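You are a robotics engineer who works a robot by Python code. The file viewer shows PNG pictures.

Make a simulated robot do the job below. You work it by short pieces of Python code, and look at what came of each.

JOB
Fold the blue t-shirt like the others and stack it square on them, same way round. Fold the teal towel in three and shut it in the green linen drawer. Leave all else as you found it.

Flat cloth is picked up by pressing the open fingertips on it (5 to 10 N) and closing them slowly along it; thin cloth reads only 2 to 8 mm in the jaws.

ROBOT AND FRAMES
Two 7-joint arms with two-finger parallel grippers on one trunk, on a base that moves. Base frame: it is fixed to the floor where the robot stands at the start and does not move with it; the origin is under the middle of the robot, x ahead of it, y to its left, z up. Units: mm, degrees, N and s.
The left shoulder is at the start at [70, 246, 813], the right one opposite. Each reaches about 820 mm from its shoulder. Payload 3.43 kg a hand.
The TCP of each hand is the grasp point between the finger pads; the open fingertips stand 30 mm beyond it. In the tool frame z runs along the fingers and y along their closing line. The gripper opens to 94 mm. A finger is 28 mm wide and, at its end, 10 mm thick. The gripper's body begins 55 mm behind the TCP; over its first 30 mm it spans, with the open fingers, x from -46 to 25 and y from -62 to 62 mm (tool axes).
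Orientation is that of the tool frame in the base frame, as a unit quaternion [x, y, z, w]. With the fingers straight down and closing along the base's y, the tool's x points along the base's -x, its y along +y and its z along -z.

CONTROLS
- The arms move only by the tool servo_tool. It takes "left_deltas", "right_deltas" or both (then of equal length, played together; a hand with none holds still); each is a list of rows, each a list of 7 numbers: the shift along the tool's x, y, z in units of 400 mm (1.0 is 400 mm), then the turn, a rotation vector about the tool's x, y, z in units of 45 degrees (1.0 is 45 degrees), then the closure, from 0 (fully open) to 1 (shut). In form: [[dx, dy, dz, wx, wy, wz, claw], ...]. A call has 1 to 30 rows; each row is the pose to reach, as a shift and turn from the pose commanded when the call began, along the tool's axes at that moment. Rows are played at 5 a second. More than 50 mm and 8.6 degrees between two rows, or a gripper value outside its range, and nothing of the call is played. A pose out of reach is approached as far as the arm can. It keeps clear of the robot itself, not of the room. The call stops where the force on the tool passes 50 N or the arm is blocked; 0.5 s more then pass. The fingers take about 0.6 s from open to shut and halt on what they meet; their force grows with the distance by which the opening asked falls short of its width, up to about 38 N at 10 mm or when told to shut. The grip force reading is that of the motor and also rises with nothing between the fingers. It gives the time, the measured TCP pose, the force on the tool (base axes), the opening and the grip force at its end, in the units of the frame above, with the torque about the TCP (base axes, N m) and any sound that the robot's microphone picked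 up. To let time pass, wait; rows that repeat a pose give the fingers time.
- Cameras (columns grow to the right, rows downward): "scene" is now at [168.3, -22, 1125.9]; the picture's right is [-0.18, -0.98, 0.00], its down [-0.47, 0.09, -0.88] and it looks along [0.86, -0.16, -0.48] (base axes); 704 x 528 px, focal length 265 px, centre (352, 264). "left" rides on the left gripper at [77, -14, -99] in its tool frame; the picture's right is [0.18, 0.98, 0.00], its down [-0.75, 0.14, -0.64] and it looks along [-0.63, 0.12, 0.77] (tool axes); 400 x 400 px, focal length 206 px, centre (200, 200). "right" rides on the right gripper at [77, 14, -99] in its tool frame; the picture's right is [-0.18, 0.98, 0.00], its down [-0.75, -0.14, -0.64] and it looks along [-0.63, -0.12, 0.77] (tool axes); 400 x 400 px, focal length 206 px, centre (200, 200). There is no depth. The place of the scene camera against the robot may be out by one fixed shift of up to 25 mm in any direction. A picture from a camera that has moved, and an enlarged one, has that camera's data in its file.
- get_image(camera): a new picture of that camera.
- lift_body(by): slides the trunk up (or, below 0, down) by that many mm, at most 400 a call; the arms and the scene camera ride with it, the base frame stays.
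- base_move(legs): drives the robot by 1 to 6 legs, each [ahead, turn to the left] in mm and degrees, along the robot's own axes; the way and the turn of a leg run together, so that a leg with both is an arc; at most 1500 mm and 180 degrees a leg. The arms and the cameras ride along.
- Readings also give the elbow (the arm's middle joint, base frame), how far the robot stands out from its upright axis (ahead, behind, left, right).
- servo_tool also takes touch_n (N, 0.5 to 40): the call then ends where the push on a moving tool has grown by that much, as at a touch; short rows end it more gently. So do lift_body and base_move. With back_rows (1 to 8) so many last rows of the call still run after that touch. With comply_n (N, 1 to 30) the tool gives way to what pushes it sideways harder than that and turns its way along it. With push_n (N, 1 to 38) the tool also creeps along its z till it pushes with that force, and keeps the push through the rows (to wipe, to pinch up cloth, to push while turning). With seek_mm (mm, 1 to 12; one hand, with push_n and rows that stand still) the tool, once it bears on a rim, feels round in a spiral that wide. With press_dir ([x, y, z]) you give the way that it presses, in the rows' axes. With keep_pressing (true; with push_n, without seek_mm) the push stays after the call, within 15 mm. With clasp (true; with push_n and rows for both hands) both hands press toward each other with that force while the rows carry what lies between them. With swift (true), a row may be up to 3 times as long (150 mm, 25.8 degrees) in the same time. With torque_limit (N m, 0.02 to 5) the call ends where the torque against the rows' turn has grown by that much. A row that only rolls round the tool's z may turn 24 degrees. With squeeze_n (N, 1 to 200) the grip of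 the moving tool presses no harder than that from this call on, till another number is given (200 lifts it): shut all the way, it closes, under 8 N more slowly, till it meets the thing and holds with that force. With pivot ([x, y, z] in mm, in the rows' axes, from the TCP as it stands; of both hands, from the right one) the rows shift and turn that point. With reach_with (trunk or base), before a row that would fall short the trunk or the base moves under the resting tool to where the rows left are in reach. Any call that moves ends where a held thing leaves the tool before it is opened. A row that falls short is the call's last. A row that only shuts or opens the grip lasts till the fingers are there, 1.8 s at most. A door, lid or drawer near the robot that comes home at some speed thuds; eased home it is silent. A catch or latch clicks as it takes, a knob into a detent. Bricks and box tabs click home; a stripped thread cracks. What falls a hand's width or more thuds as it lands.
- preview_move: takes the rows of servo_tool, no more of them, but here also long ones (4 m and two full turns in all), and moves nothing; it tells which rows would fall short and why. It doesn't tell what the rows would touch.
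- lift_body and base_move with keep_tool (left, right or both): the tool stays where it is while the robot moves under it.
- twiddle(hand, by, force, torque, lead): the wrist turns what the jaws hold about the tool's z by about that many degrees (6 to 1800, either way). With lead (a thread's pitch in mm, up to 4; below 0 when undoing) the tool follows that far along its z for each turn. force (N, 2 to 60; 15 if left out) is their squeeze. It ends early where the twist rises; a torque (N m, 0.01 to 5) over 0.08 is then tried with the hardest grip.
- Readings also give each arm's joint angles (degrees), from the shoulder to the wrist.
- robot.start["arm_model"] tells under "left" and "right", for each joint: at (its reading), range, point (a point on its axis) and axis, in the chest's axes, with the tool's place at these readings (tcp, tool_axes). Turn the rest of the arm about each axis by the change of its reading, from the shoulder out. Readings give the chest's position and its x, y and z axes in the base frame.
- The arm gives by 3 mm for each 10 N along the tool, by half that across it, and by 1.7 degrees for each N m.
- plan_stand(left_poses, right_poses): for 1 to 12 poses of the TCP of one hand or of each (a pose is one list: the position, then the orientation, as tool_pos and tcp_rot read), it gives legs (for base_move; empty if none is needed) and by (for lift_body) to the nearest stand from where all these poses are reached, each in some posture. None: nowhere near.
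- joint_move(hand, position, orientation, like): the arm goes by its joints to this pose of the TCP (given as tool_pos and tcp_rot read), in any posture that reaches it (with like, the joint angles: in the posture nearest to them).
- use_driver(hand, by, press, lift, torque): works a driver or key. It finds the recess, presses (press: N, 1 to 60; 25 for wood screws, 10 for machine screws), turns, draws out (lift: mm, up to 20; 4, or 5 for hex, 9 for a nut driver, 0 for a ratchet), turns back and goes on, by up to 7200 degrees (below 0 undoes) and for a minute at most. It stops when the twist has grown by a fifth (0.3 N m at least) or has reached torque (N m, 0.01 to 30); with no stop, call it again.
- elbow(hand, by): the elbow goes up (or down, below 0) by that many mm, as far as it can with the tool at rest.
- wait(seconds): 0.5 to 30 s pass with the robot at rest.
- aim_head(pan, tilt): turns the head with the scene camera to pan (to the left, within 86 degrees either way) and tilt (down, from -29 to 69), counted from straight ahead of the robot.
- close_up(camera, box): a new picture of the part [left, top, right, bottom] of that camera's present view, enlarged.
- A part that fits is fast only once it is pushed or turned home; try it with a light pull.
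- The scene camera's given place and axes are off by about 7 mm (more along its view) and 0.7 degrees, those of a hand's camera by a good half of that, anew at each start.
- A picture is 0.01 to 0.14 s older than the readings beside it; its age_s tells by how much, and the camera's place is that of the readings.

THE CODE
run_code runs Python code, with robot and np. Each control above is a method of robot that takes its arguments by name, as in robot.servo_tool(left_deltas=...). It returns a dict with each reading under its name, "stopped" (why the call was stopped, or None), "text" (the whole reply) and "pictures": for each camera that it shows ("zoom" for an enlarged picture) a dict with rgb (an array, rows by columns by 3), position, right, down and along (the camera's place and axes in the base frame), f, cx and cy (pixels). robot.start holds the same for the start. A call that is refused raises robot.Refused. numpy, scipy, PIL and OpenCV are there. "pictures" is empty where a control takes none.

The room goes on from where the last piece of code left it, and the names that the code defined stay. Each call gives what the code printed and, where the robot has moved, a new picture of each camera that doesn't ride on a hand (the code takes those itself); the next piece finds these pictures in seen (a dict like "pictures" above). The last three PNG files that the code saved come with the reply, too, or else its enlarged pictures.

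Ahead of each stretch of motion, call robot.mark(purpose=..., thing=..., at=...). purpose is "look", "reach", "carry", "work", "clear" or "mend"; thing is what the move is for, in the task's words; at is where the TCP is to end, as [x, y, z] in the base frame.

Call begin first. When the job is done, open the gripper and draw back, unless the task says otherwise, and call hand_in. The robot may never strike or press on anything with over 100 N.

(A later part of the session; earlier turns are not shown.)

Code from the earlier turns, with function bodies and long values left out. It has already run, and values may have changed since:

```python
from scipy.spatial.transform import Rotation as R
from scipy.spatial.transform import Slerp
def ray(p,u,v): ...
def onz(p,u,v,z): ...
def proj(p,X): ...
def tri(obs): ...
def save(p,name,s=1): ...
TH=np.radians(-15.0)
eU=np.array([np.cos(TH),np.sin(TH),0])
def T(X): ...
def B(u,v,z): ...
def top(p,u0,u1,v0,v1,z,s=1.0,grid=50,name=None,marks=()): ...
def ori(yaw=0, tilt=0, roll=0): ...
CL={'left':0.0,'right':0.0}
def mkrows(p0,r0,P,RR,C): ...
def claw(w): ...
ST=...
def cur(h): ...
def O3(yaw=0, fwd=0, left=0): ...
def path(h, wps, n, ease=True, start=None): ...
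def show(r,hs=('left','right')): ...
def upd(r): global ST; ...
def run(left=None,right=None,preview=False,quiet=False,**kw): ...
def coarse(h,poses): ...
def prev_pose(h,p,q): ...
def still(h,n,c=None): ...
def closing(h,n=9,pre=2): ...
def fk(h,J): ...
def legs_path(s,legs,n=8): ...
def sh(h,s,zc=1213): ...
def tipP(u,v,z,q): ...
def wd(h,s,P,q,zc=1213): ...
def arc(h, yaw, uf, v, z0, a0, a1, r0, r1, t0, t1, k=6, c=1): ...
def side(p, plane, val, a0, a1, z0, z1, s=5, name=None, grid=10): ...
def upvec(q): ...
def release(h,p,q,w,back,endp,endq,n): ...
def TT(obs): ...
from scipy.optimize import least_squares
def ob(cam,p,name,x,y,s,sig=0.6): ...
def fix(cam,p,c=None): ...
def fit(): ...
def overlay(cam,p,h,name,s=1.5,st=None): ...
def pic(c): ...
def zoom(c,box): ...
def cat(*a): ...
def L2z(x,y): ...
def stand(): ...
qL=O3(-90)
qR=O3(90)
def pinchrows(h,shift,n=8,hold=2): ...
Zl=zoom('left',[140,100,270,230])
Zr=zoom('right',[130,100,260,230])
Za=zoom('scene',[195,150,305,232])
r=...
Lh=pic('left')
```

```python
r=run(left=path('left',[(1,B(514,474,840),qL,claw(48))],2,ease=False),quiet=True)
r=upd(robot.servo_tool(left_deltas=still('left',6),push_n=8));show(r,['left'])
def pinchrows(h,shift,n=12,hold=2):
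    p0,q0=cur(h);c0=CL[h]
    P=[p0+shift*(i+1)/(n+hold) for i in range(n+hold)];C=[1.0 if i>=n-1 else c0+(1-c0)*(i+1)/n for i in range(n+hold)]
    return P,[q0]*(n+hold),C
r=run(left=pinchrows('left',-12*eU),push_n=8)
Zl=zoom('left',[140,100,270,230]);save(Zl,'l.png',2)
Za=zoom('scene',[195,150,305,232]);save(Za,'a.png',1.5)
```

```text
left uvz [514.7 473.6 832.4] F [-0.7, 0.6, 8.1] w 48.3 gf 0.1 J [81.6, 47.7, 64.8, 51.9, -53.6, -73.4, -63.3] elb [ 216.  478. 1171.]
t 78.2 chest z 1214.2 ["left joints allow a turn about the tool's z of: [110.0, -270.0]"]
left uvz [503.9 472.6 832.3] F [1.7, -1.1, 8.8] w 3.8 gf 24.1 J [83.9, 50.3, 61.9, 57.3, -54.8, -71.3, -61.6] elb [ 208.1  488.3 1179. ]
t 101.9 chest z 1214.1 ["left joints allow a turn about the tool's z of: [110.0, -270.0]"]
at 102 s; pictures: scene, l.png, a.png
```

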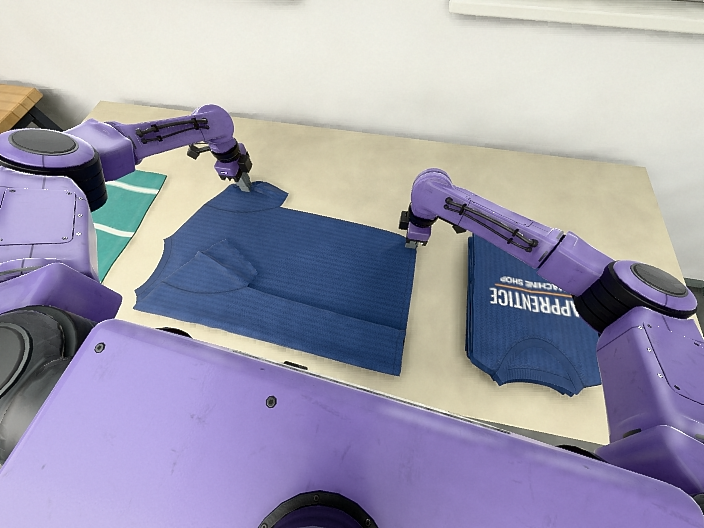

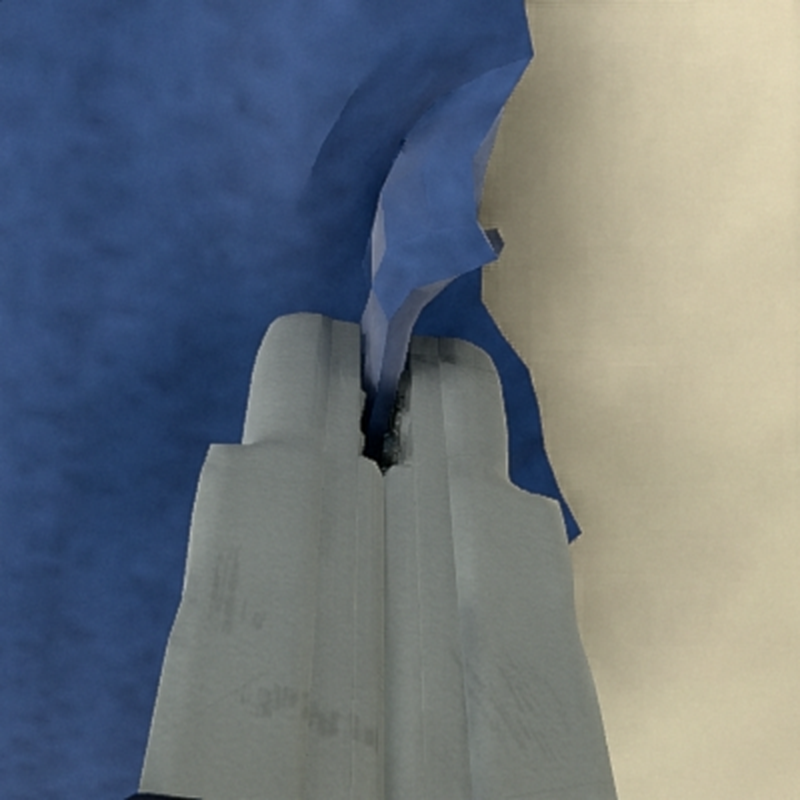

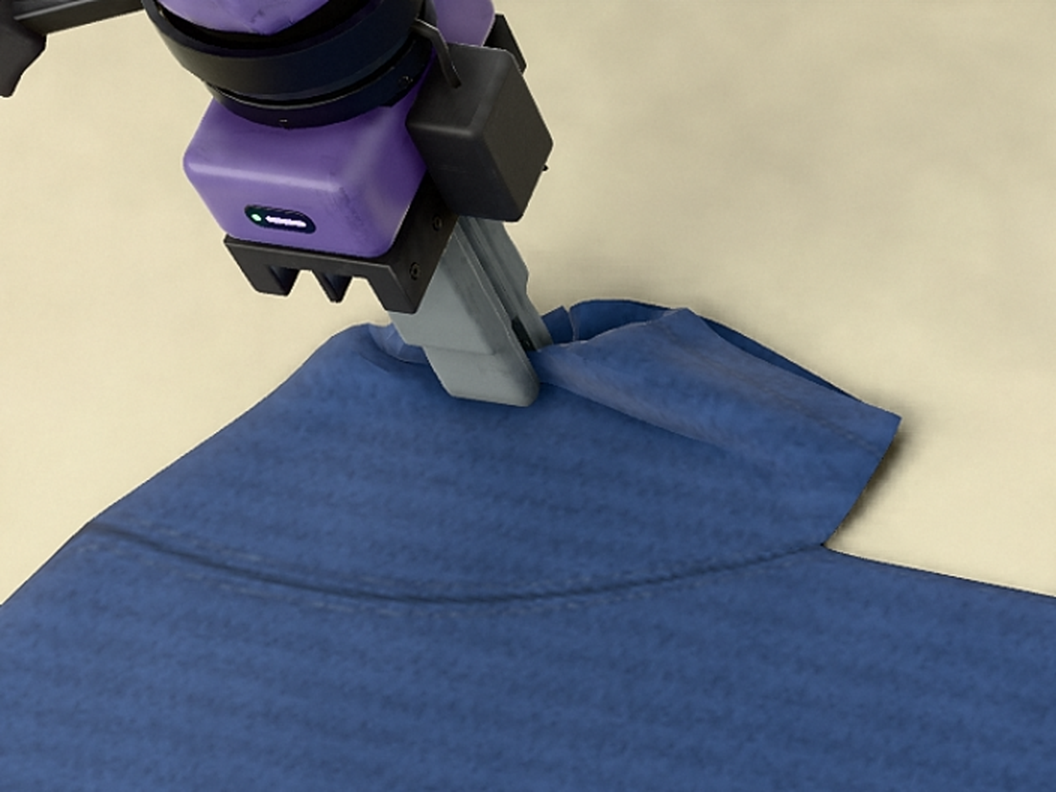

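```python
Z=zoom('scene',[110,140,450,395]);top(Z,-50,650,-100,750,804,1.5,name='b.png')
```

```text
at 102 s; pictures: b.png
```

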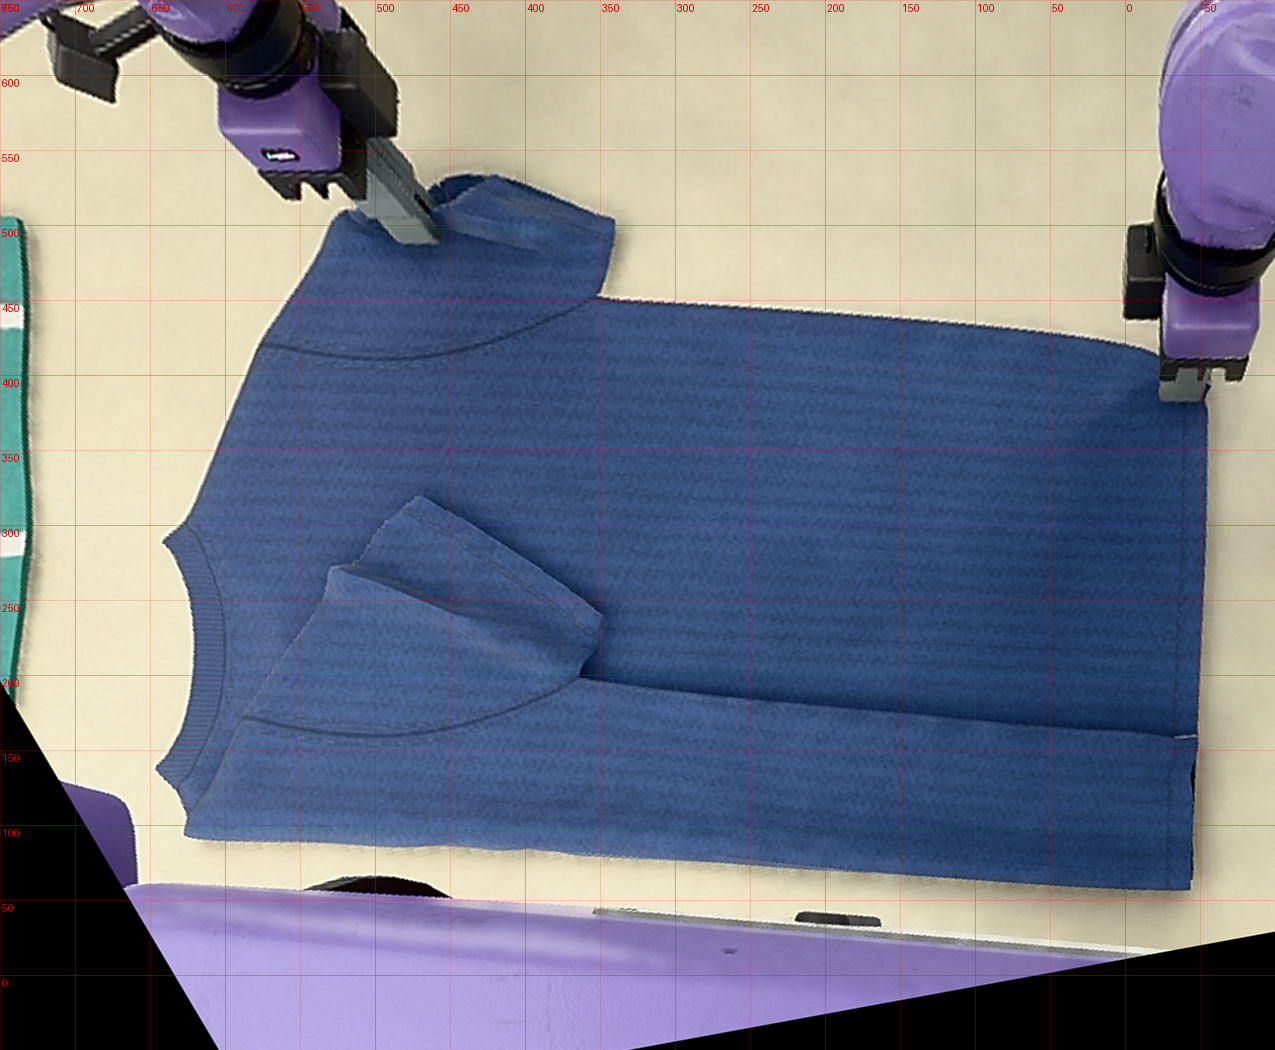

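```python
def tp(h,yaw,lst,c=1.0):
    return [(s,tipP(u,v,z,O3(yaw,f)),O3(yaw,f),c) for s,u,v,z,f in lst]
WL=tp('left',-90,[(0.08,500,473,822,0),(0.28,440,476,890,6),(0.5,361,480,934,16),(0.62,322,482,908,22),(0.8,272,485,860,32),(1,226,487,823,40)])
WR=tp('right',90,[(0.08,397,-36,815,0),(0.28,371,-35,842,6),(0.5,332,-33,862,16),(0.62,313,-32,853,22),(0.8,290,-31,834,32),(1,268,-30,818,40)])
robot.mark(purpose="work",thing="blue t-shirt: fold the far side in",at=list(WL[-1][1]))
Lp=path('left',WL,22);Rp=path('right',WR,22)
pr=run(left=Lp,right=Rp,preview=True)
if 'every row is in reach' in pr['text']:
    r=run(left=Lp,right=Rp)
    Z=zoom('scene',[110,140,450,395]);top(Z,-50,650,-100,750,808,1.5,name='b.png')
    save(pic('left'),'l.png',2);save(pic('right'),'r.png',2)
```

```text
every row is in reach
left uvz [205.4 488.5 843.2] F [-2.2, -2.1, -0.5] w 3.4 gf 23.0 J [96.2, 139.9, 38.5, 132.4, -139.8, -26.0, -59.9] elb [-198.9  515.9 1168. ]
right uvz [249.  -30.4 837.4] F [1.9, 0.9, -0.6] w 3.0 gf 10.2 J [55.8, 36.1, 71.6, 127.2, -143.7, -103.3, 43.2] elb [ 139.1 -355.3 1066. ]
t 106.8 chest z 1214.2 ["left joints allow a turn about the tool's z of: [140.0, -240.0]", "right joints allow a turn about the tool's z of: [160.0, -250.0]"]
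at 107 s; pictures: scene, b.png, l.png, r.png
```

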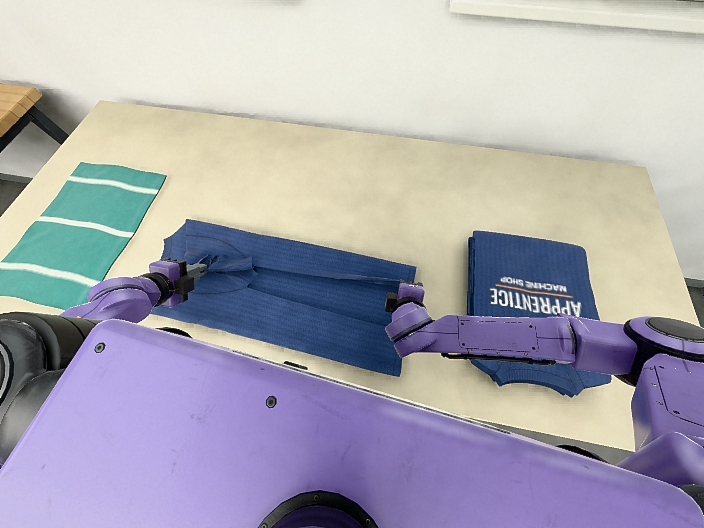

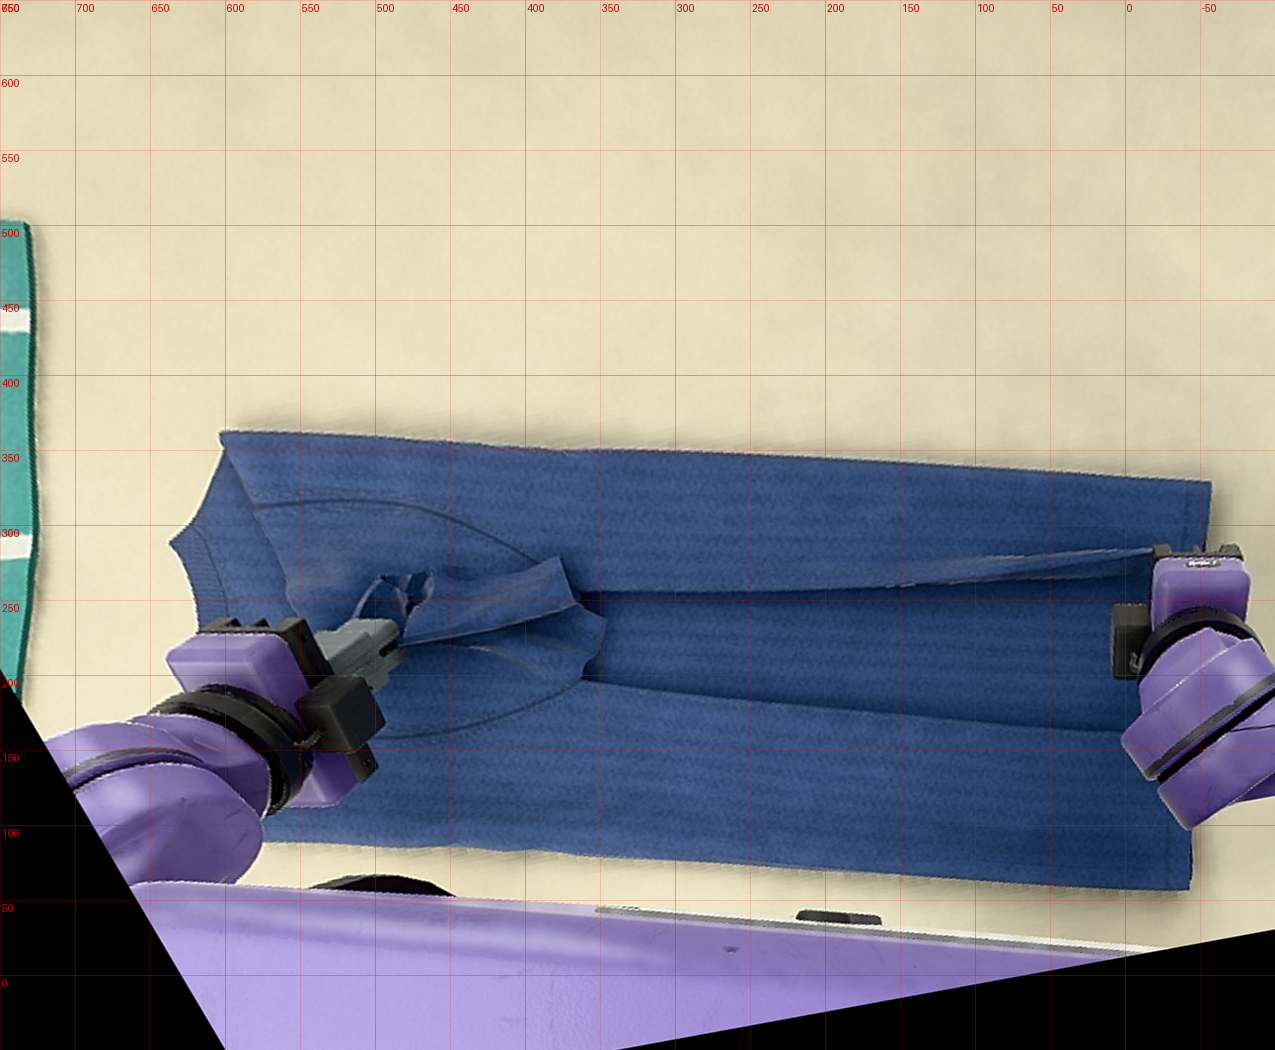

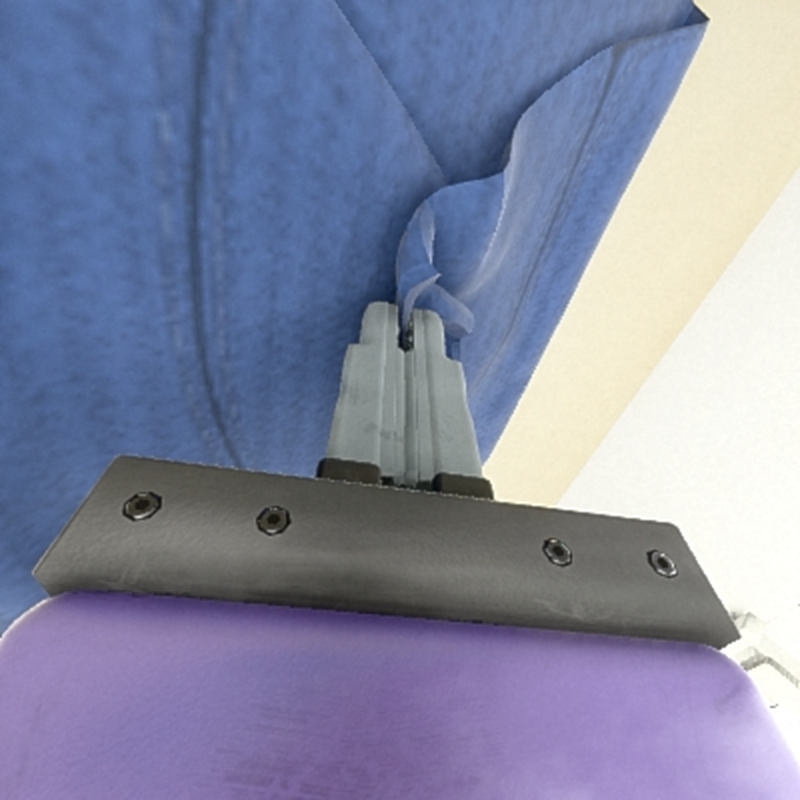

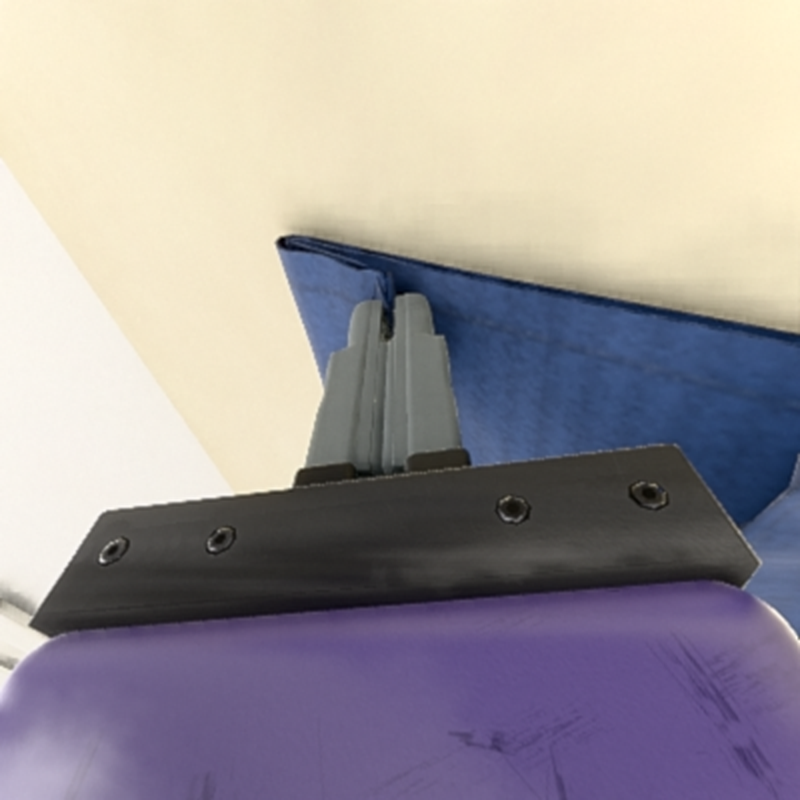

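```python
qL=O3(-90,40);qR=O3(90,40)
pl=tipP(212,488,823,qL);pr=tipP(266,-30,817,qR)
def release(h,p,q,w,back,drift,endp,endq,n,pre=0.2):
    u=upvec(q);z=q.apply([0,0,1])
    return path(h,[(pre,p,q,1.0),(pre+0.3,p+u*(w-4)/2,q,claw(w)),(pre+0.55,p+u*(w-4)/2-z*back+drift,q,claw(w)),(1,endp,endq,claw(w))],n,ease=False)
robot.mark(purpose="clear",thing="blue t-shirt: far side",at=list(B(180,500,915)))
Lp=release('left',pl,qL,40,22,-eU*14,B(180,500,915),O3(-90,28),12)
Rp=release('right',pr,qR,40,22,-eU*14,B(235,-30,910),O3(90,28),12)
pr_=run(left=Lp,right=Rp,preview=True)
if 'every row is in reach' in pr_['text']:
    r=run(left=Lp,right=Rp)
    Z=zoom('scene',[110,140,450,395]);top(Z,-50,650,-100,750,808,1.5,name='b.png')
    save(pic('left'),'l.png',2);save(pic('right'),'r.png',2)
```

```text
every row is in reach
left uvz [180.1 500.1 915. ] F [-2.0, -1.9, 0.1] w 39.9 gf 0.1 J [68.2, 138.8, 69.4, 142.5, -111.3, -33.5, -61.8] elb [-180.9  525.9 1279. ]
right uvz [234.8 -30.3 910.1] F [0.6, 0.6, -0.7] w 39.9 gf 0.1 J [59.8, 38.7, 84.7, 136.8, -114.3, -113.5, 40.7] elb [ 146.1 -365.9 1089. ]
t 109.9 chest z 1214.0 ["left joints allow a turn about the tool's z of: [170.0, -240.0]", "right joints allow a turn about the tool's z of: [190.0, -250.0]"]
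at 110 s; pictures: scene, b.png, l.png, r.png
```

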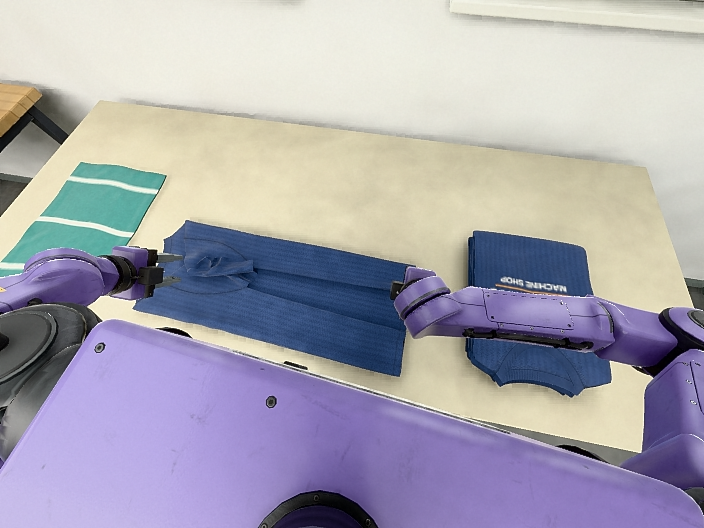

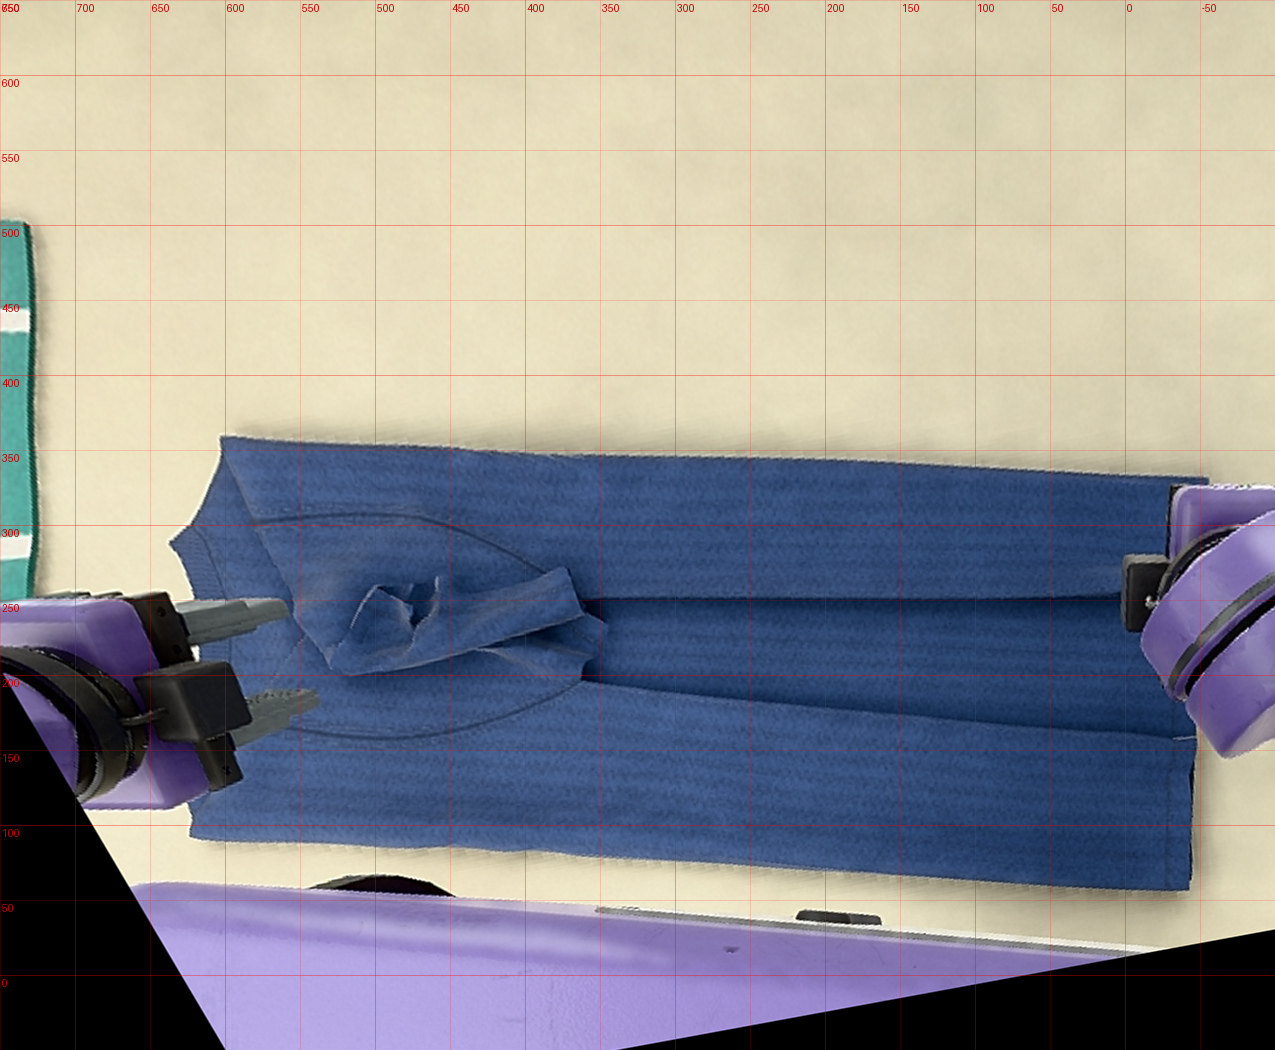

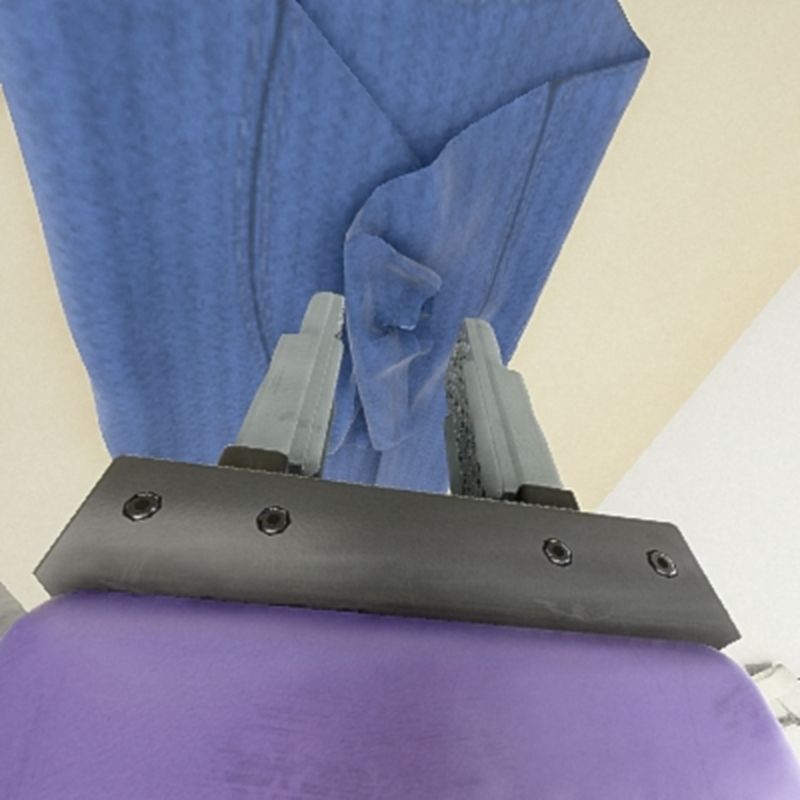

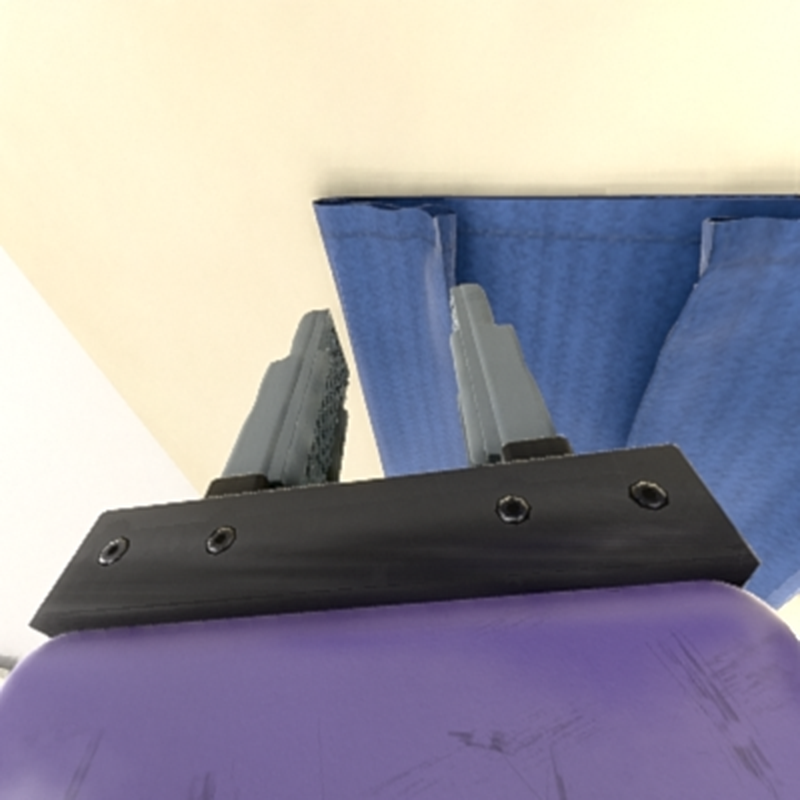

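```python
Za=zoom('scene',[180,230,270,297]);save(Za,'a.png',1.5)
Zl=zoom('left',[140,100,270,230]);save(Zl,'l.png',2)
```

```text
at 110 s; pictures: a.png, l.png
```

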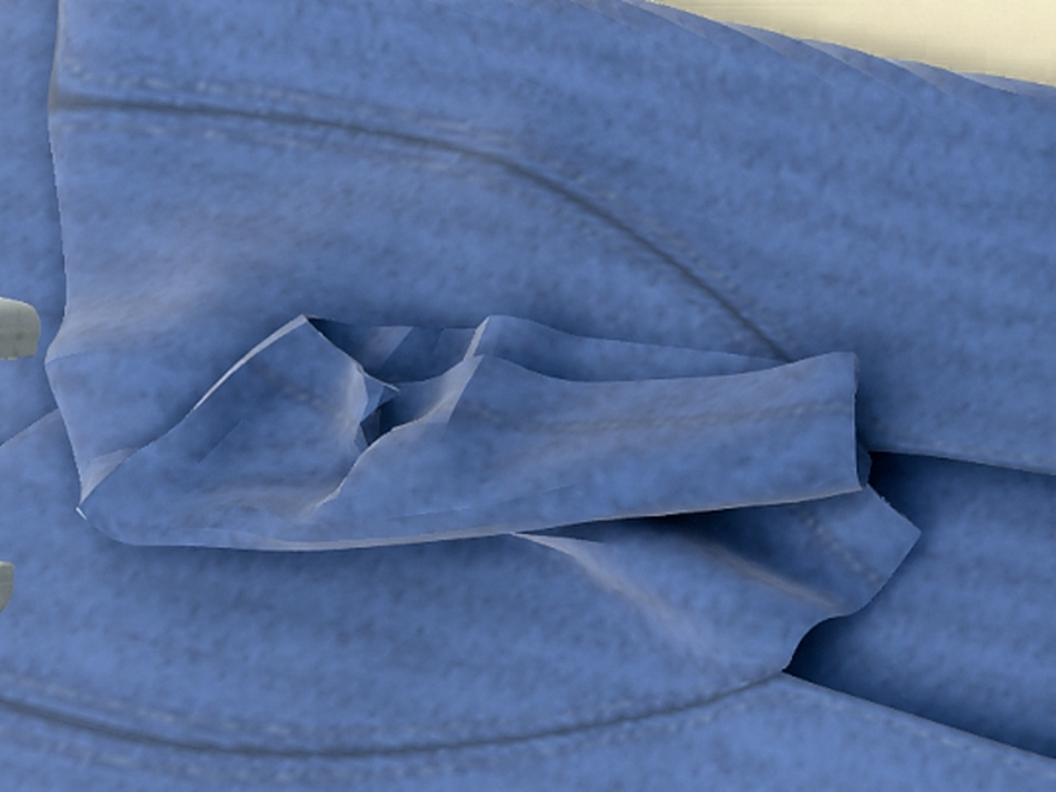

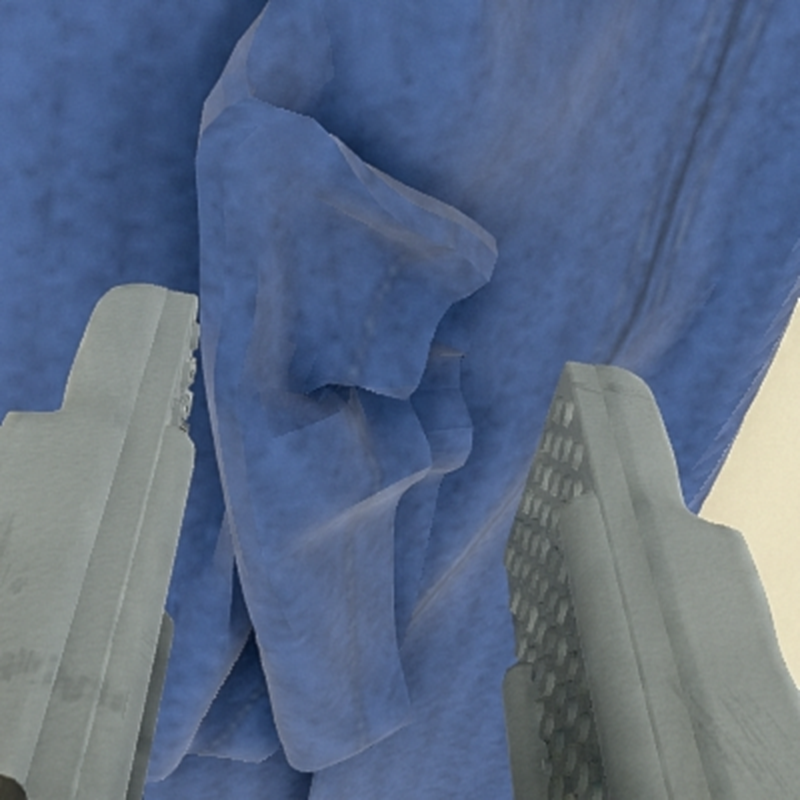

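```python
print(TT([(Za,305/1.5,316/1.5),(Zl,496/2,252/2)]))
print(TT([(Za,856/1.5,352/1.5),(Zl,412/2,722/2)]))
print(TT([(Za,482/1.5,355/1.5),(Zl,430/2,470/2)]))
print(TT([(Za,857/1.5,490/1.5),(Zl,297/2,770/2)]))
print(TT([(Za,398/1.5,390/1.5),(Zl,410/2,398/2)]))
print(stand())
```

```text
(array([254.7, 489.3, 824.7]), [1.7, 1.7])
(array([268.4, 365.5, 823.7]), [1.7, 1.7])
(array([251.4, 444.8, 827.3]), [1.3, 1.3])
(array([238.6, 355.7, 821.5]), [2.7, 2.7])
(array([241.8, 461.4, 826. ]), [2.6, 2.6])
[-99.6  59.6  -4.7]
at 110 s; pictures: none, as the robot has not moved
```

```python
def virt(s,P,q):
    # world pose as the present robot would have to reach it, were it standing at s
    c=stand();t=T(P);a=np.radians(c[2]-s[2]);d=t[:2]-np.array(s[:2])
    d=np.array([d[0]*np.cos(a)-d[1]*np.sin(a),d[0]*np.sin(a)+d[1]*np.cos(a)])+c[:2]
    return B(d[0],d[1],t[2]),R.from_euler('z',a)*q
def vprev(seq,full=False):
    # seq: list of (stand,(PL,qL),(PR,qR))
    a={}
    for i,h in ((1,'left'),(2,'right')):
        if seq[0][i] is None: continue
        ps=[virt(x[0],*x[i]) for x in seq]
        a[h+'_deltas']=mkrows(*cur(h),[p for p,q in ps],[q for p,q in ps],[0.6]*len(ps))
    t=robot.preview_move(**a)['text']
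    return t if full else ' | '.join(l[:170] for l in t.split('\n'))
ang=np.radians(2.75);sa=np.array([np.sin(ang),np.cos(ang)]);sb=np.array([np.cos(ang),-np.sin(ang)]);H0=np.array([195.,-48.])
YW=-2.75
def hf(a,h,lean,hw=100):
    # hands at distance a along the strip from the hem, fingertip height h above the table; lean: fingers point to -v
    out=[]
    for sg,yaw in ((-1,0),(1,180)):
        c=H0+sa*a+sb*sg*hw;q=R.from_euler('z',YW,degrees=True)*O3(yaw,0,-lean)
        out.append((tipP(c[0],c[1],801+h,q),q))
    return out
def seqfor(sA,sB,lean=20):
    seq=[]
    L0_,R0_=hf(34,150,0)
    cL=cur('left');cR=cur('right')
    tL=virt(sA,*L0_);tR=virt(sA,*R0_)
    for t in (.33,.66):
        seq.append((stand(),(cL[0]*(1-t)+tL[0]*t+eU*40,Slerp([0,1],R.concatenate([cL[1],tL[1]]))(t)),(cR[0]*(1-t)+tR[0]*t+eU*40,Slerp([0,1],R.concatenate([cR[1],tR[1]]))(t))))
    for a,h in ((34,150),(34,4),(130,110),(230,200),(333,275)): seq.append((sA,*hf(a,h,0)))
    for t in (.25,.5,.75,1): seq.append((np.array(sA)*(1-t)+np.array(sB)*t,*hf(333,275,0)))
    for a,h,l in ((400,220,lean*.25),(470,150,lean*.5),(540,80,lean*.75),(608,25,lean),(640,100,lean*.5),(500,100,0),(350,80,0),(350,8,0)): seq.append((sB,*hf(a,h,l)))
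    return seq
for sA,sB in (((-210,270,-10),(-210,270,35)),((-210,240,-5),(-210,240,40)),((-190,270,-10),(-190,270,40)),((-190,290,-10),(-190,290,35)),((-230,260,0),(-230,260,45)),((-170,260,0),(-170,260,35))):
    for lean in (0,20):
        print(sA,sB,lean,vprev(seqfor(sA,sB,lean)))
```

```text
(-210, 270, -10) (-210, 270, 35) 0 left hand would fall short: row 1, 2, 3, 4, 5, 6, 7, 8, 9, 10, 11, 12, 13, 14, 15, 16, 17, 18, 19 (row 1: joint 4 at its end (1 is at the shoulder); short by 225.0 mm and
(-210, 270, -10) (-210, 270, 35) 20 left hand would fall short: row 1, 2, 3, 4, 5, 6, 7, 8, 9, 10, 11, 12, 13, 14, 15 (row 1: joint 4 at its end (1 is at the shoulder); short by 225.0 mm and 30.0 degrees; t | right hand would fall short: row 15, 16 (row 15: the arm is stretched; short by 21.0 mm and 1.0 degrees; another posture of the arm reaches the last pose; with reach_with
(-210, 240, -5) (-210, 240, 40) 0 left hand would fall short: row 1, 2, 3, 4, 5, 6, 7, 8, 9, 10, 11, 12, 13, 14, 15, 16, 17, 18, 19 (row 1: joint 4 at its end (1 is at the shoulder); short by 223.0 mm and
(-210, 240, -5) (-210, 240, 40) 20 left hand would fall short: row 1, 2, 3, 4, 5, 6, 7, 8, 9, 10, 11, 12, 13, 14, 15 (row 1: joint 4 at its end (1 is at the shoulder); short by 223.0 mm and 29.0 degrees; t | right hand would fall short: row 15, 16 (row 15: the arm is stretched; short by 23.0 mm and 1.0 degrees; another posture of the arm reaches the last pose; with reach_with
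(-190, 270, -10) (-190, 270, 40) 0 left hand would fall short: row 1, 2, 3, 4, 5, 6, 7, 8, 9, 10, 11, 12, 13, 14, 15, 16, 17, 18, 19 (row 1: joint 4 at its end (1 is at the shoulder); short by 225.0 mm and
(-190, 270, -10) (-190, 270, 40) 20 left hand would fall short: row 1, 2, 3, 4, 5, 6, 7, 8, 9, 10, 11, 12, 13, 14, 15, 16, 17, 18, 19 (row 1: joint 4 at its end (1 is at the shoulder); short by 225.0 mm and
(-190, 290, -10) (-190, 290, 35) 0 left hand would fall short: row 1, 2, 3, 4, 5, 6, 7, 8, 9, 10, 11, 12, 13, 14, 15, 16, 17, 18, 19 (row 1: joint 4 at its end (1 is at the shoulder); short by 231.0 mm and
(-190, 290, -10) (-190, 290, 35) 20 left hand would fall short: row 1, 2, 3, 4, 5, 6, 7, 8, 9, 10, 11, 12, 13, 14, 15, 16, 17, 18, 19 (row 1: joint 4 at its end (1 is at the shoulder); short by 231.0 mm and
(-230, 260, 0) (-230, 260, 45) 0 left hand would fall short: row 1, 2, 3, 4, 5, 6, 7, 8, 9, 10, 11, 12, 13, 14, 15, 16, 17, 18, 19 (row 1: joint 4 at its end (1 is at the shoulder); short by 240.0 mm and
(-230, 260, 0) (-230, 260, 45) 20 left hand would fall short: row 1, 2, 3, 4, 5, 6, 7, 8, 9, 10, 11, 12, 13, 14, 15, 16, 17, 18, 19 (row 1: joint 4 at its end (1 is at the shoulder); short by 240.0 mm and
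(-170, 260, 0) (-170, 260, 35) 0 left hand would fall short: row 1, 2, 3, 4, 5, 6, 7, 8, 9, 10, 11, 12, 13, 14, 15, 16, 17, 18, 19 (row 1: joint 4 at its end (1 is at the shoulder); short by 235.0 mm and
(-170, 260, 0) (-170, 260, 35) 20 left hand would fall short: row 1, 2, 3, 4, 5, 6, 7, 8, 9, 10, 11, 12, 13, 14, 15, 16, 17, 18, 19 (row 1: joint 4 at its end (1 is at the shoulder); short by 235.0 mm and | right hand would fall short: row 15 (row 15: the arm is stretched; short by 9.0 mm and 0.0 degrees; another posture of the arm reaches the last pose; with reach_with the
at 110 s; pictures: scene
```

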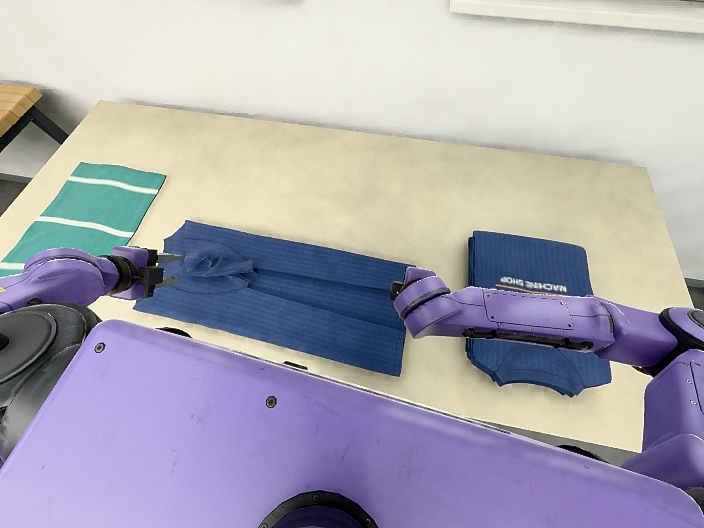

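```python
import re
def vprev(seq,full=False):
    a={}
    for i,h in ((1,'left'),(2,'right')):
        if seq[0][i] is None: continue
        ps=[virt(x[0],*x[i]) for x in seq]
        a[h+'_deltas']=mkrows(*cur(h),[p for p,q in ps],[q for p,q in ps],[0.6]*len(ps))
    t=robot.preview_move(**a)['text']
    return t if full else ' | '.join(re.sub(r'; (another|the last|no clear).*','',l)[:260] for l in t.split('\n'))
def seqfor(sA,sB,lean=20,hw=100):
    seq=[]
    seq.append((stand(),(B(330,500,950),O3(-80,10)),(B(330,-60,950),O3(110,10))))
    seq.append((stand(),(B(380,380,980),O3(-50,0)),(B(400,-100,980),O3(140,0))))
    seq.append((stand(),(B(330,100,980),O3(-20,0)),(B(430,-170,980),O3(170,0))))
    for a,h in ((34,150),(34,4),(130,110),(230,200),(333,275)): seq.append((sA,*hf(a,h,0,hw)))
    for t in (.25,.5,.75,1): seq.append((np.array(sA)*(1-t)+np.array(sB)*t,*hf(333,275,0,hw)))
    for a,h,l in ((400,220,lean*.25),(470,150,lean*.5),(540,80,lean*.75),(608,25,lean),(620,100,lean*.5),(500,100,0),(350,80,0),(350,8,0)): seq.append((sB,*hf(a,h,l,hw)))
    return seq
for sA,sB in (((-210,270,-10),(-210,270,35)),((-210,240,-5),(-210,240,40)),((-190,270,-10),(-190,270,40)),((-190,290,-10),(-190,290,35)),((-230,260,0),(-230,260,45)),((-170,260,0),(-170,260,35)),((-200,230,10),(-200,230,45))):
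    for lean in (0,20):
        print(sA,sB,lean,vprev(seqfor(sA,sB,lean)))
```

```text
(-210, 270, -10) (-210, 270, 35) 0 left hand would fall short: row 5 (row 5: the arm would meet the robot's body; short by 73.0 mm and 0.0 degrees
(-210, 270, -10) (-210, 270, 35) 20 left hand would fall short: row 5 (row 5: the arm would meet the robot's body; short by 73.0 mm and 0.0 degrees | right hand would fall short: row 16 (row 16: the arm is stretched; short by 21.0 mm and 1.0 degrees
(-210, 240, -5) (-210, 240, 40) 0 left hand would fall short: row 5 (row 5: the arm would meet the robot's body; short by 64.0 mm and 0.0 degrees
(-210, 240, -5) (-210, 240, 40) 20 left hand would fall short: row 5 (row 5: the arm would meet the robot's body; short by 64.0 mm and 0.0 degrees | right hand would fall short: row 16 (row 16: the arm is stretched; short by 23.0 mm and 1.0 degrees
(-190, 270, -10) (-190, 270, 40) 0 left hand would fall short: row 5 (row 5: the arm would meet the robot's body; short by 93.0 mm and 0.0 degrees
(-190, 270, -10) (-190, 270, 40) 20 left hand would fall short: row 5 (row 5: the arm would meet the robot's body; short by 93.0 mm and 0.0 degrees
(-190, 290, -10) (-190, 290, 35) 0 left hand would fall short: row 4, 5 (row 4: joint 2 at its end (1 is at the shoulder); short by 16.0 mm and 1.0 degrees
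(-190, 290, -10) (-190, 290, 35) 20 left hand would fall short: row 4, 5 (row 4: joint 2 at its end (1 is at the shoulder); short by 16.0 mm and 1.0 degrees
(-230, 260, 0) (-230, 260, 45) 0 left hand would fall short: row 4, 5, 6 (row 4: joint 2 at its end (1 is at the shoulder); short by 42.0 mm and 1.0 degrees
(-230, 260, 0) (-230, 260, 45) 20 left hand would fall short: row 4, 5, 6 (row 4: joint 2 at its end (1 is at the shoulder); short by 42.0 mm and 1.0 degrees
(-170, 260, 0) (-170, 260, 35) 0 left hand would fall short: row 4, 5, 6 (row 4: joint 2 at its end (1 is at the shoulder); short by 46.0 mm and 2.0 degrees
(-170, 260, 0) (-170, 260, 35) 20 left hand would fall short: row 4, 5, 6 (row 4: joint 2 at its end (1 is at the shoulder); short by 46.0 mm and 2.0 degrees | right hand would fall short: row 16 (row 16: the arm is stretched; short by 9.0 mm and 0.0 degrees
(-200, 230, 10) (-200, 230, 45) 0 left hand would fall short: row 4, 5, 6 (row 4: joint 2 at its end (1 is at the shoulder); short by 67.0 mm and 0.0 degrees
(-200, 230, 10) (-200, 230, 45) 20 left hand would fall short: row 4, 5, 6 (row 4: joint 2 at its end (1 is at the shoulder); short by 67.0 mm and 0.0 degrees | right hand would fall short: row 16 (row 16: the arm is stretched; short by 5.0 mm and 0.0 degrees
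at 110 s; pictures: scene
```

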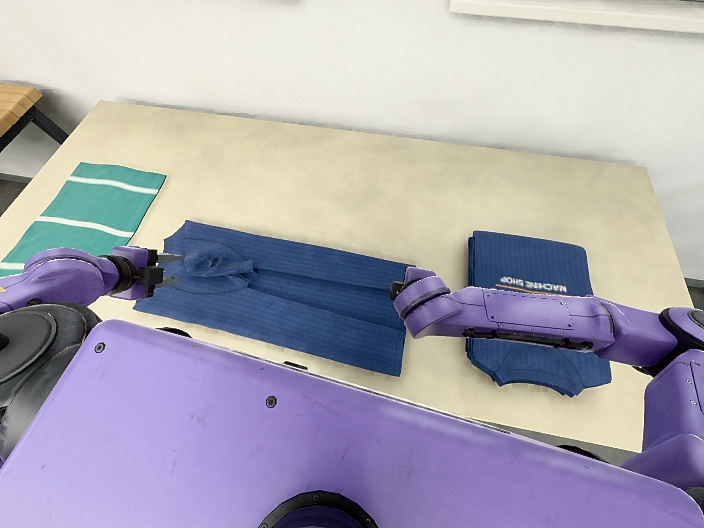

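```python
for uv in ((-210,270),(-210,240),(-200,220),(-230,240),(-190,240)):
    for hA in (-15,-22,-30):
        print(uv,hA,vprev(seqfor((*uv,hA),(*uv,45),12,95)))
```

```text
(-210, 270) -15 every row is in reach
(-210, 270) -22 left hand would fall short: row 5 (row 5: the arm would meet the other arm; short by 33.0 mm and 0.0 degrees | right hand would fall short: row 8 (row 8: joint 2 at its end (1 is at the shoulder); short by 16.0 mm and 0.0 degrees
(-210, 270) -30 left hand would fall short: row 5, 6, 8, 9 (row 5: the arm would meet the other arm; short by 117.0 mm and 0.0 degrees | right hand would fall short: row 5, 8, 9 (row 5: the arm would meet the other arm; short by 38.0 mm and 0.0 degrees
(-210, 240) -15 every row is in reach
(-210, 240) -22 left hand would fall short: row 8 (row 8: joint 4 at its end (1 is at the shoulder); short by 28.0 mm and 0.0 degrees | right hand would fall short: row 8, 9 (row 8: joint 2 at its end (1 is at the shoulder); short by 48.0 mm and 0.0 degrees
(-210, 240) -30 left hand would fall short: row 5, 8, 9 (row 5: the arm would meet the other arm; short by 75.0 mm and 0.0 degrees | right hand would fall short: row 5, 7, 8, 9 (row 5: the arm would meet the other arm; short by 9.0 mm and 0.0 degrees
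(-200, 220) -15 every row is in reach
(-200, 220) -22 left hand would fall short: row 8, 9 (row 8: joint 4 at its end (1 is at the shoulder); short by 75.0 mm and 0.0 degrees | right hand would fall short: row 8, 9 (row 8: joint 2 at its end (1 is at the shoulder); short by 57.0 mm and 0.0 degrees
(-200, 220) -30 left hand would fall short: row 7, 8, 9 (row 7: joint 4 at its end (1 is at the shoulder); short by 8.0 mm and 0.0 degrees | right hand would fall short: row 7, 8, 9 (row 7: joint 2 at its end (1 is at the shoulder); short by 20.0 mm and 0.0 degrees
(-230, 240) -15 right hand would fall short: row 8 (row 8: joint 2 at its end (1 is at the shoulder); short by 8.0 mm and 0.0 degrees
(-230, 240) -22 left hand would fall short: row 5 (row 5: the arm would meet the other arm; short by 35.0 mm and 0.0 degrees | right hand would fall short: row 8, 9 (row 8: joint 2 at its end (1 is at the shoulder); short by 75.0 mm and 0.0 degrees
(-230, 240) -30 left hand would fall short: row 5, 8, 9 (row 5: the arm would meet the other arm; short by 137.0 mm and 0.0 degrees | right hand would fall short: row 5, 7, 8, 9 (row 5: the arm would meet the other arm; short by 87.0 mm and 0.0 degrees
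(-190, 240) -15 every row is in reach
(-190, 240) -22 left hand would fall short: row 8 (row 8: joint 4 at its end (1 is at the shoulder); short by 54.0 mm and 0.0 degrees | right hand would fall short: row 8 (row 8: the arm would meet the robot's body; short by 25.0 mm and 0.0 degrees
(-190, 240) -30 left hand would fall short: row 5, 8, 9 (row 5: the arm would meet the other arm; short by 24.0 mm and 0.0 degrees | right hand would fall short: row 8, 9 (row 8: joint 2 at its end (1 is at the shoulder); short by 102.0 mm and 0.0 degrees
at 110 s; pictures: scene
```

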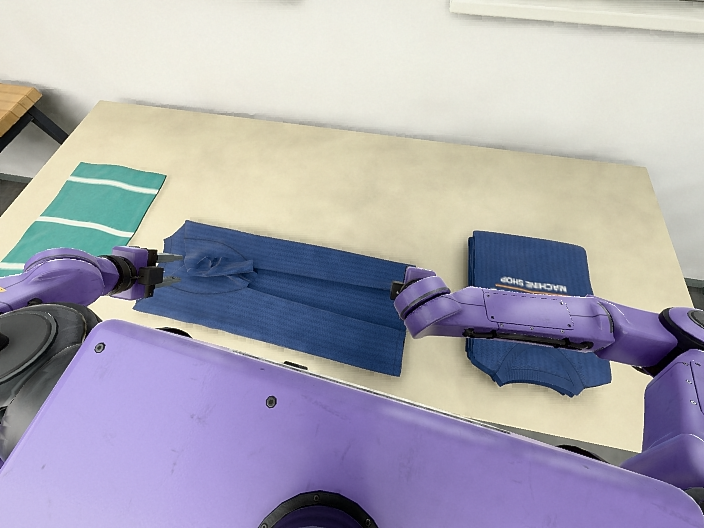

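```python
def handcam(h,P,q):
    sg=1 if h=='left' else -1
    return dict(position=P+q.apply([77,-14*sg,-99]),right=q.apply([.184*sg,.983,0]),down=q.apply([-.753,.141*sg,-.643]),along=q.apply([-.632,.118*sg,.766]),f=205.9,cx=200,cy=200)
s_=np.array([-229.9,70.1,-4.4]);a_=np.radians(s_[2])
for h,P,q,px in (('left',B(249,488.4,841.6),O3(-90,-50),[(0,150),(0,200),(0,250),(0,290),(0,300),(15,305)]),('right',B(127.4,-21.2,841.4),O3(90,-52),[(400,90),(400,140),(400,200),(400,300)])):
    c=handcam(h,P,q)
    for uv in px:
        o,d=ray(c,*uv);out=[]
        for xx in (135,60,-40):
            o2=T(o);d2=T(o+d)-o2;n=np.array([np.cos(a_),np.sin(a_),0]);t=(xx-(o2-[s_[0],s_[1],0])@n)/(d2@n);X=o2+t*d2
            out.append((xx,round((X-[s_[0],s_[1],0])@[-np.sin(a_),np.cos(a_),0]),round(X[2])))
        print(h,uv,out)
def solve_legs(s0,s1,d1,d3,guess):
    f=lambda x: legs_path(s0,[[d1,x[0]],[x[1],0],[d3,x[2]]],20)[-1]-np.array(s1)
    x=least_squares(f,guess).x;return [[d1,round(x[0],1)],[round(x[1],1),0],[d3,round(x[2],1)]]
sA=(-205,235,-15)
lg=solve_legs(stand(),sA,-50,-30,[-60,-150,50]);print(lg)
for s in legs_path(stand(),lg,3):
    a=np.radians(s[2]);print(s,'column corner u',round(s[0]-45*np.cos(a)-122*np.sin(a)))
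```

```text
left (0, 150) [(135, 315, 939), (60, 270, 943), (-40, 210, 949)]
left (0, 200) [(135, 222, 968), (60, 159, 979), (-40, 74, 993)]
left (0, 250) [(135, 98, 1007), (60, 10, 1026), (-40, -108, 1051)]
left (0, 290) [(135, -37, 1050), (60, -153, 1077), (-40, -307, 1114)]
left (0, 300) [(135, -78, 1063), (60, -202, 1093), (-40, -367, 1133)]
left (15, 305) [(135, -132, 1050), (60, -267, 1078), (-40, -446, 1114)]
right (400, 90) [(135, -73, 921), (60, -58, 923), (-40, -38, 925)]
right (400, 140) [(135, -23, 937), (60, 4, 943), (-40, 41, 951)]
right (400, 200) [(135, 51, 962), (60, 97, 974), (-40, 158, 990)]
right (400, 300) [(135, 231, 1021), (60, 322, 1048), (-40, 443, 1083)]
[[-50, np.float64(-65.2)], [np.float64(-135.4), 0], [-30, np.float64(54.9)]]
[-99.6  59.6  -4.7] column corner u -134
[-115.6   64.1  -26.4] column corner u -102
[-128.9   74.2  -48.1] column corner u -68
[-137.5   88.5  -69.9] column corner u -38
[-153.   130.9  -69.9] column corner u -54
[-168.5  173.3  -69.9] column corner u -69
[-184.   215.6  -69.9] column corner u -85
[-188.9  224.4  -51.6] column corner u -121
[-196.3  231.1  -33.3] column corner u -167
[-205.4  235.2  -15. ] column corner u -217
at 110 s; pictures: none, as the robot has not moved
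```

```python
HW=95
L0_,R0_=hf(34,130,0,HW)
tL=virt(sA,*L0_);tR=virt(sA,*R0_);print(T(tL[0]),T(tR[0]))
robot.mark(purpose="reach",thing="blue t-shirt: hem corners",at=list(L0_[0]))
c=claw(46)
Lp=path('left',[(0.22,B(320,490,945),O3(-80,12),c),(0.45,B(370,360,975),O3(-50,0),c),(0.72,B(325,90,975),O3(-15,0),c),(1,tL[0],tL[1],c)],26)
Rp=path('right',[(0.3,B(335,-55,945),O3(112,10),c),(0.65,B(420,-110,970),O3(155,0),c),(1,tR[0],tR[1],c)],26)
def maxstep(tr,h):
    P=np.array([cur(h)[0]]+list(tr[0]));Q=[cur(h)[1]]+list(tr[1])
    return np.linalg.norm(np.diff(P,axis=0),axis=1).max().round(1),round(max(np.degrees((a.inv()*b).magnitude()) for a,b in zip(Q[:-1],Q[1:])),1)
print(maxstep(Lp,'left'),maxstep(Rp,'right'))
run(left=Lp,right=Rp,preview=True)
```

```text
[ 246.  -125.9  961. ] [ 434.4 -100.9  961. ]
(np.float64(68.0), np.float64(8.4)) (np.float64(22.8), np.float64(7.7))
every row is in reach
at 110 s; pictures: scene
```

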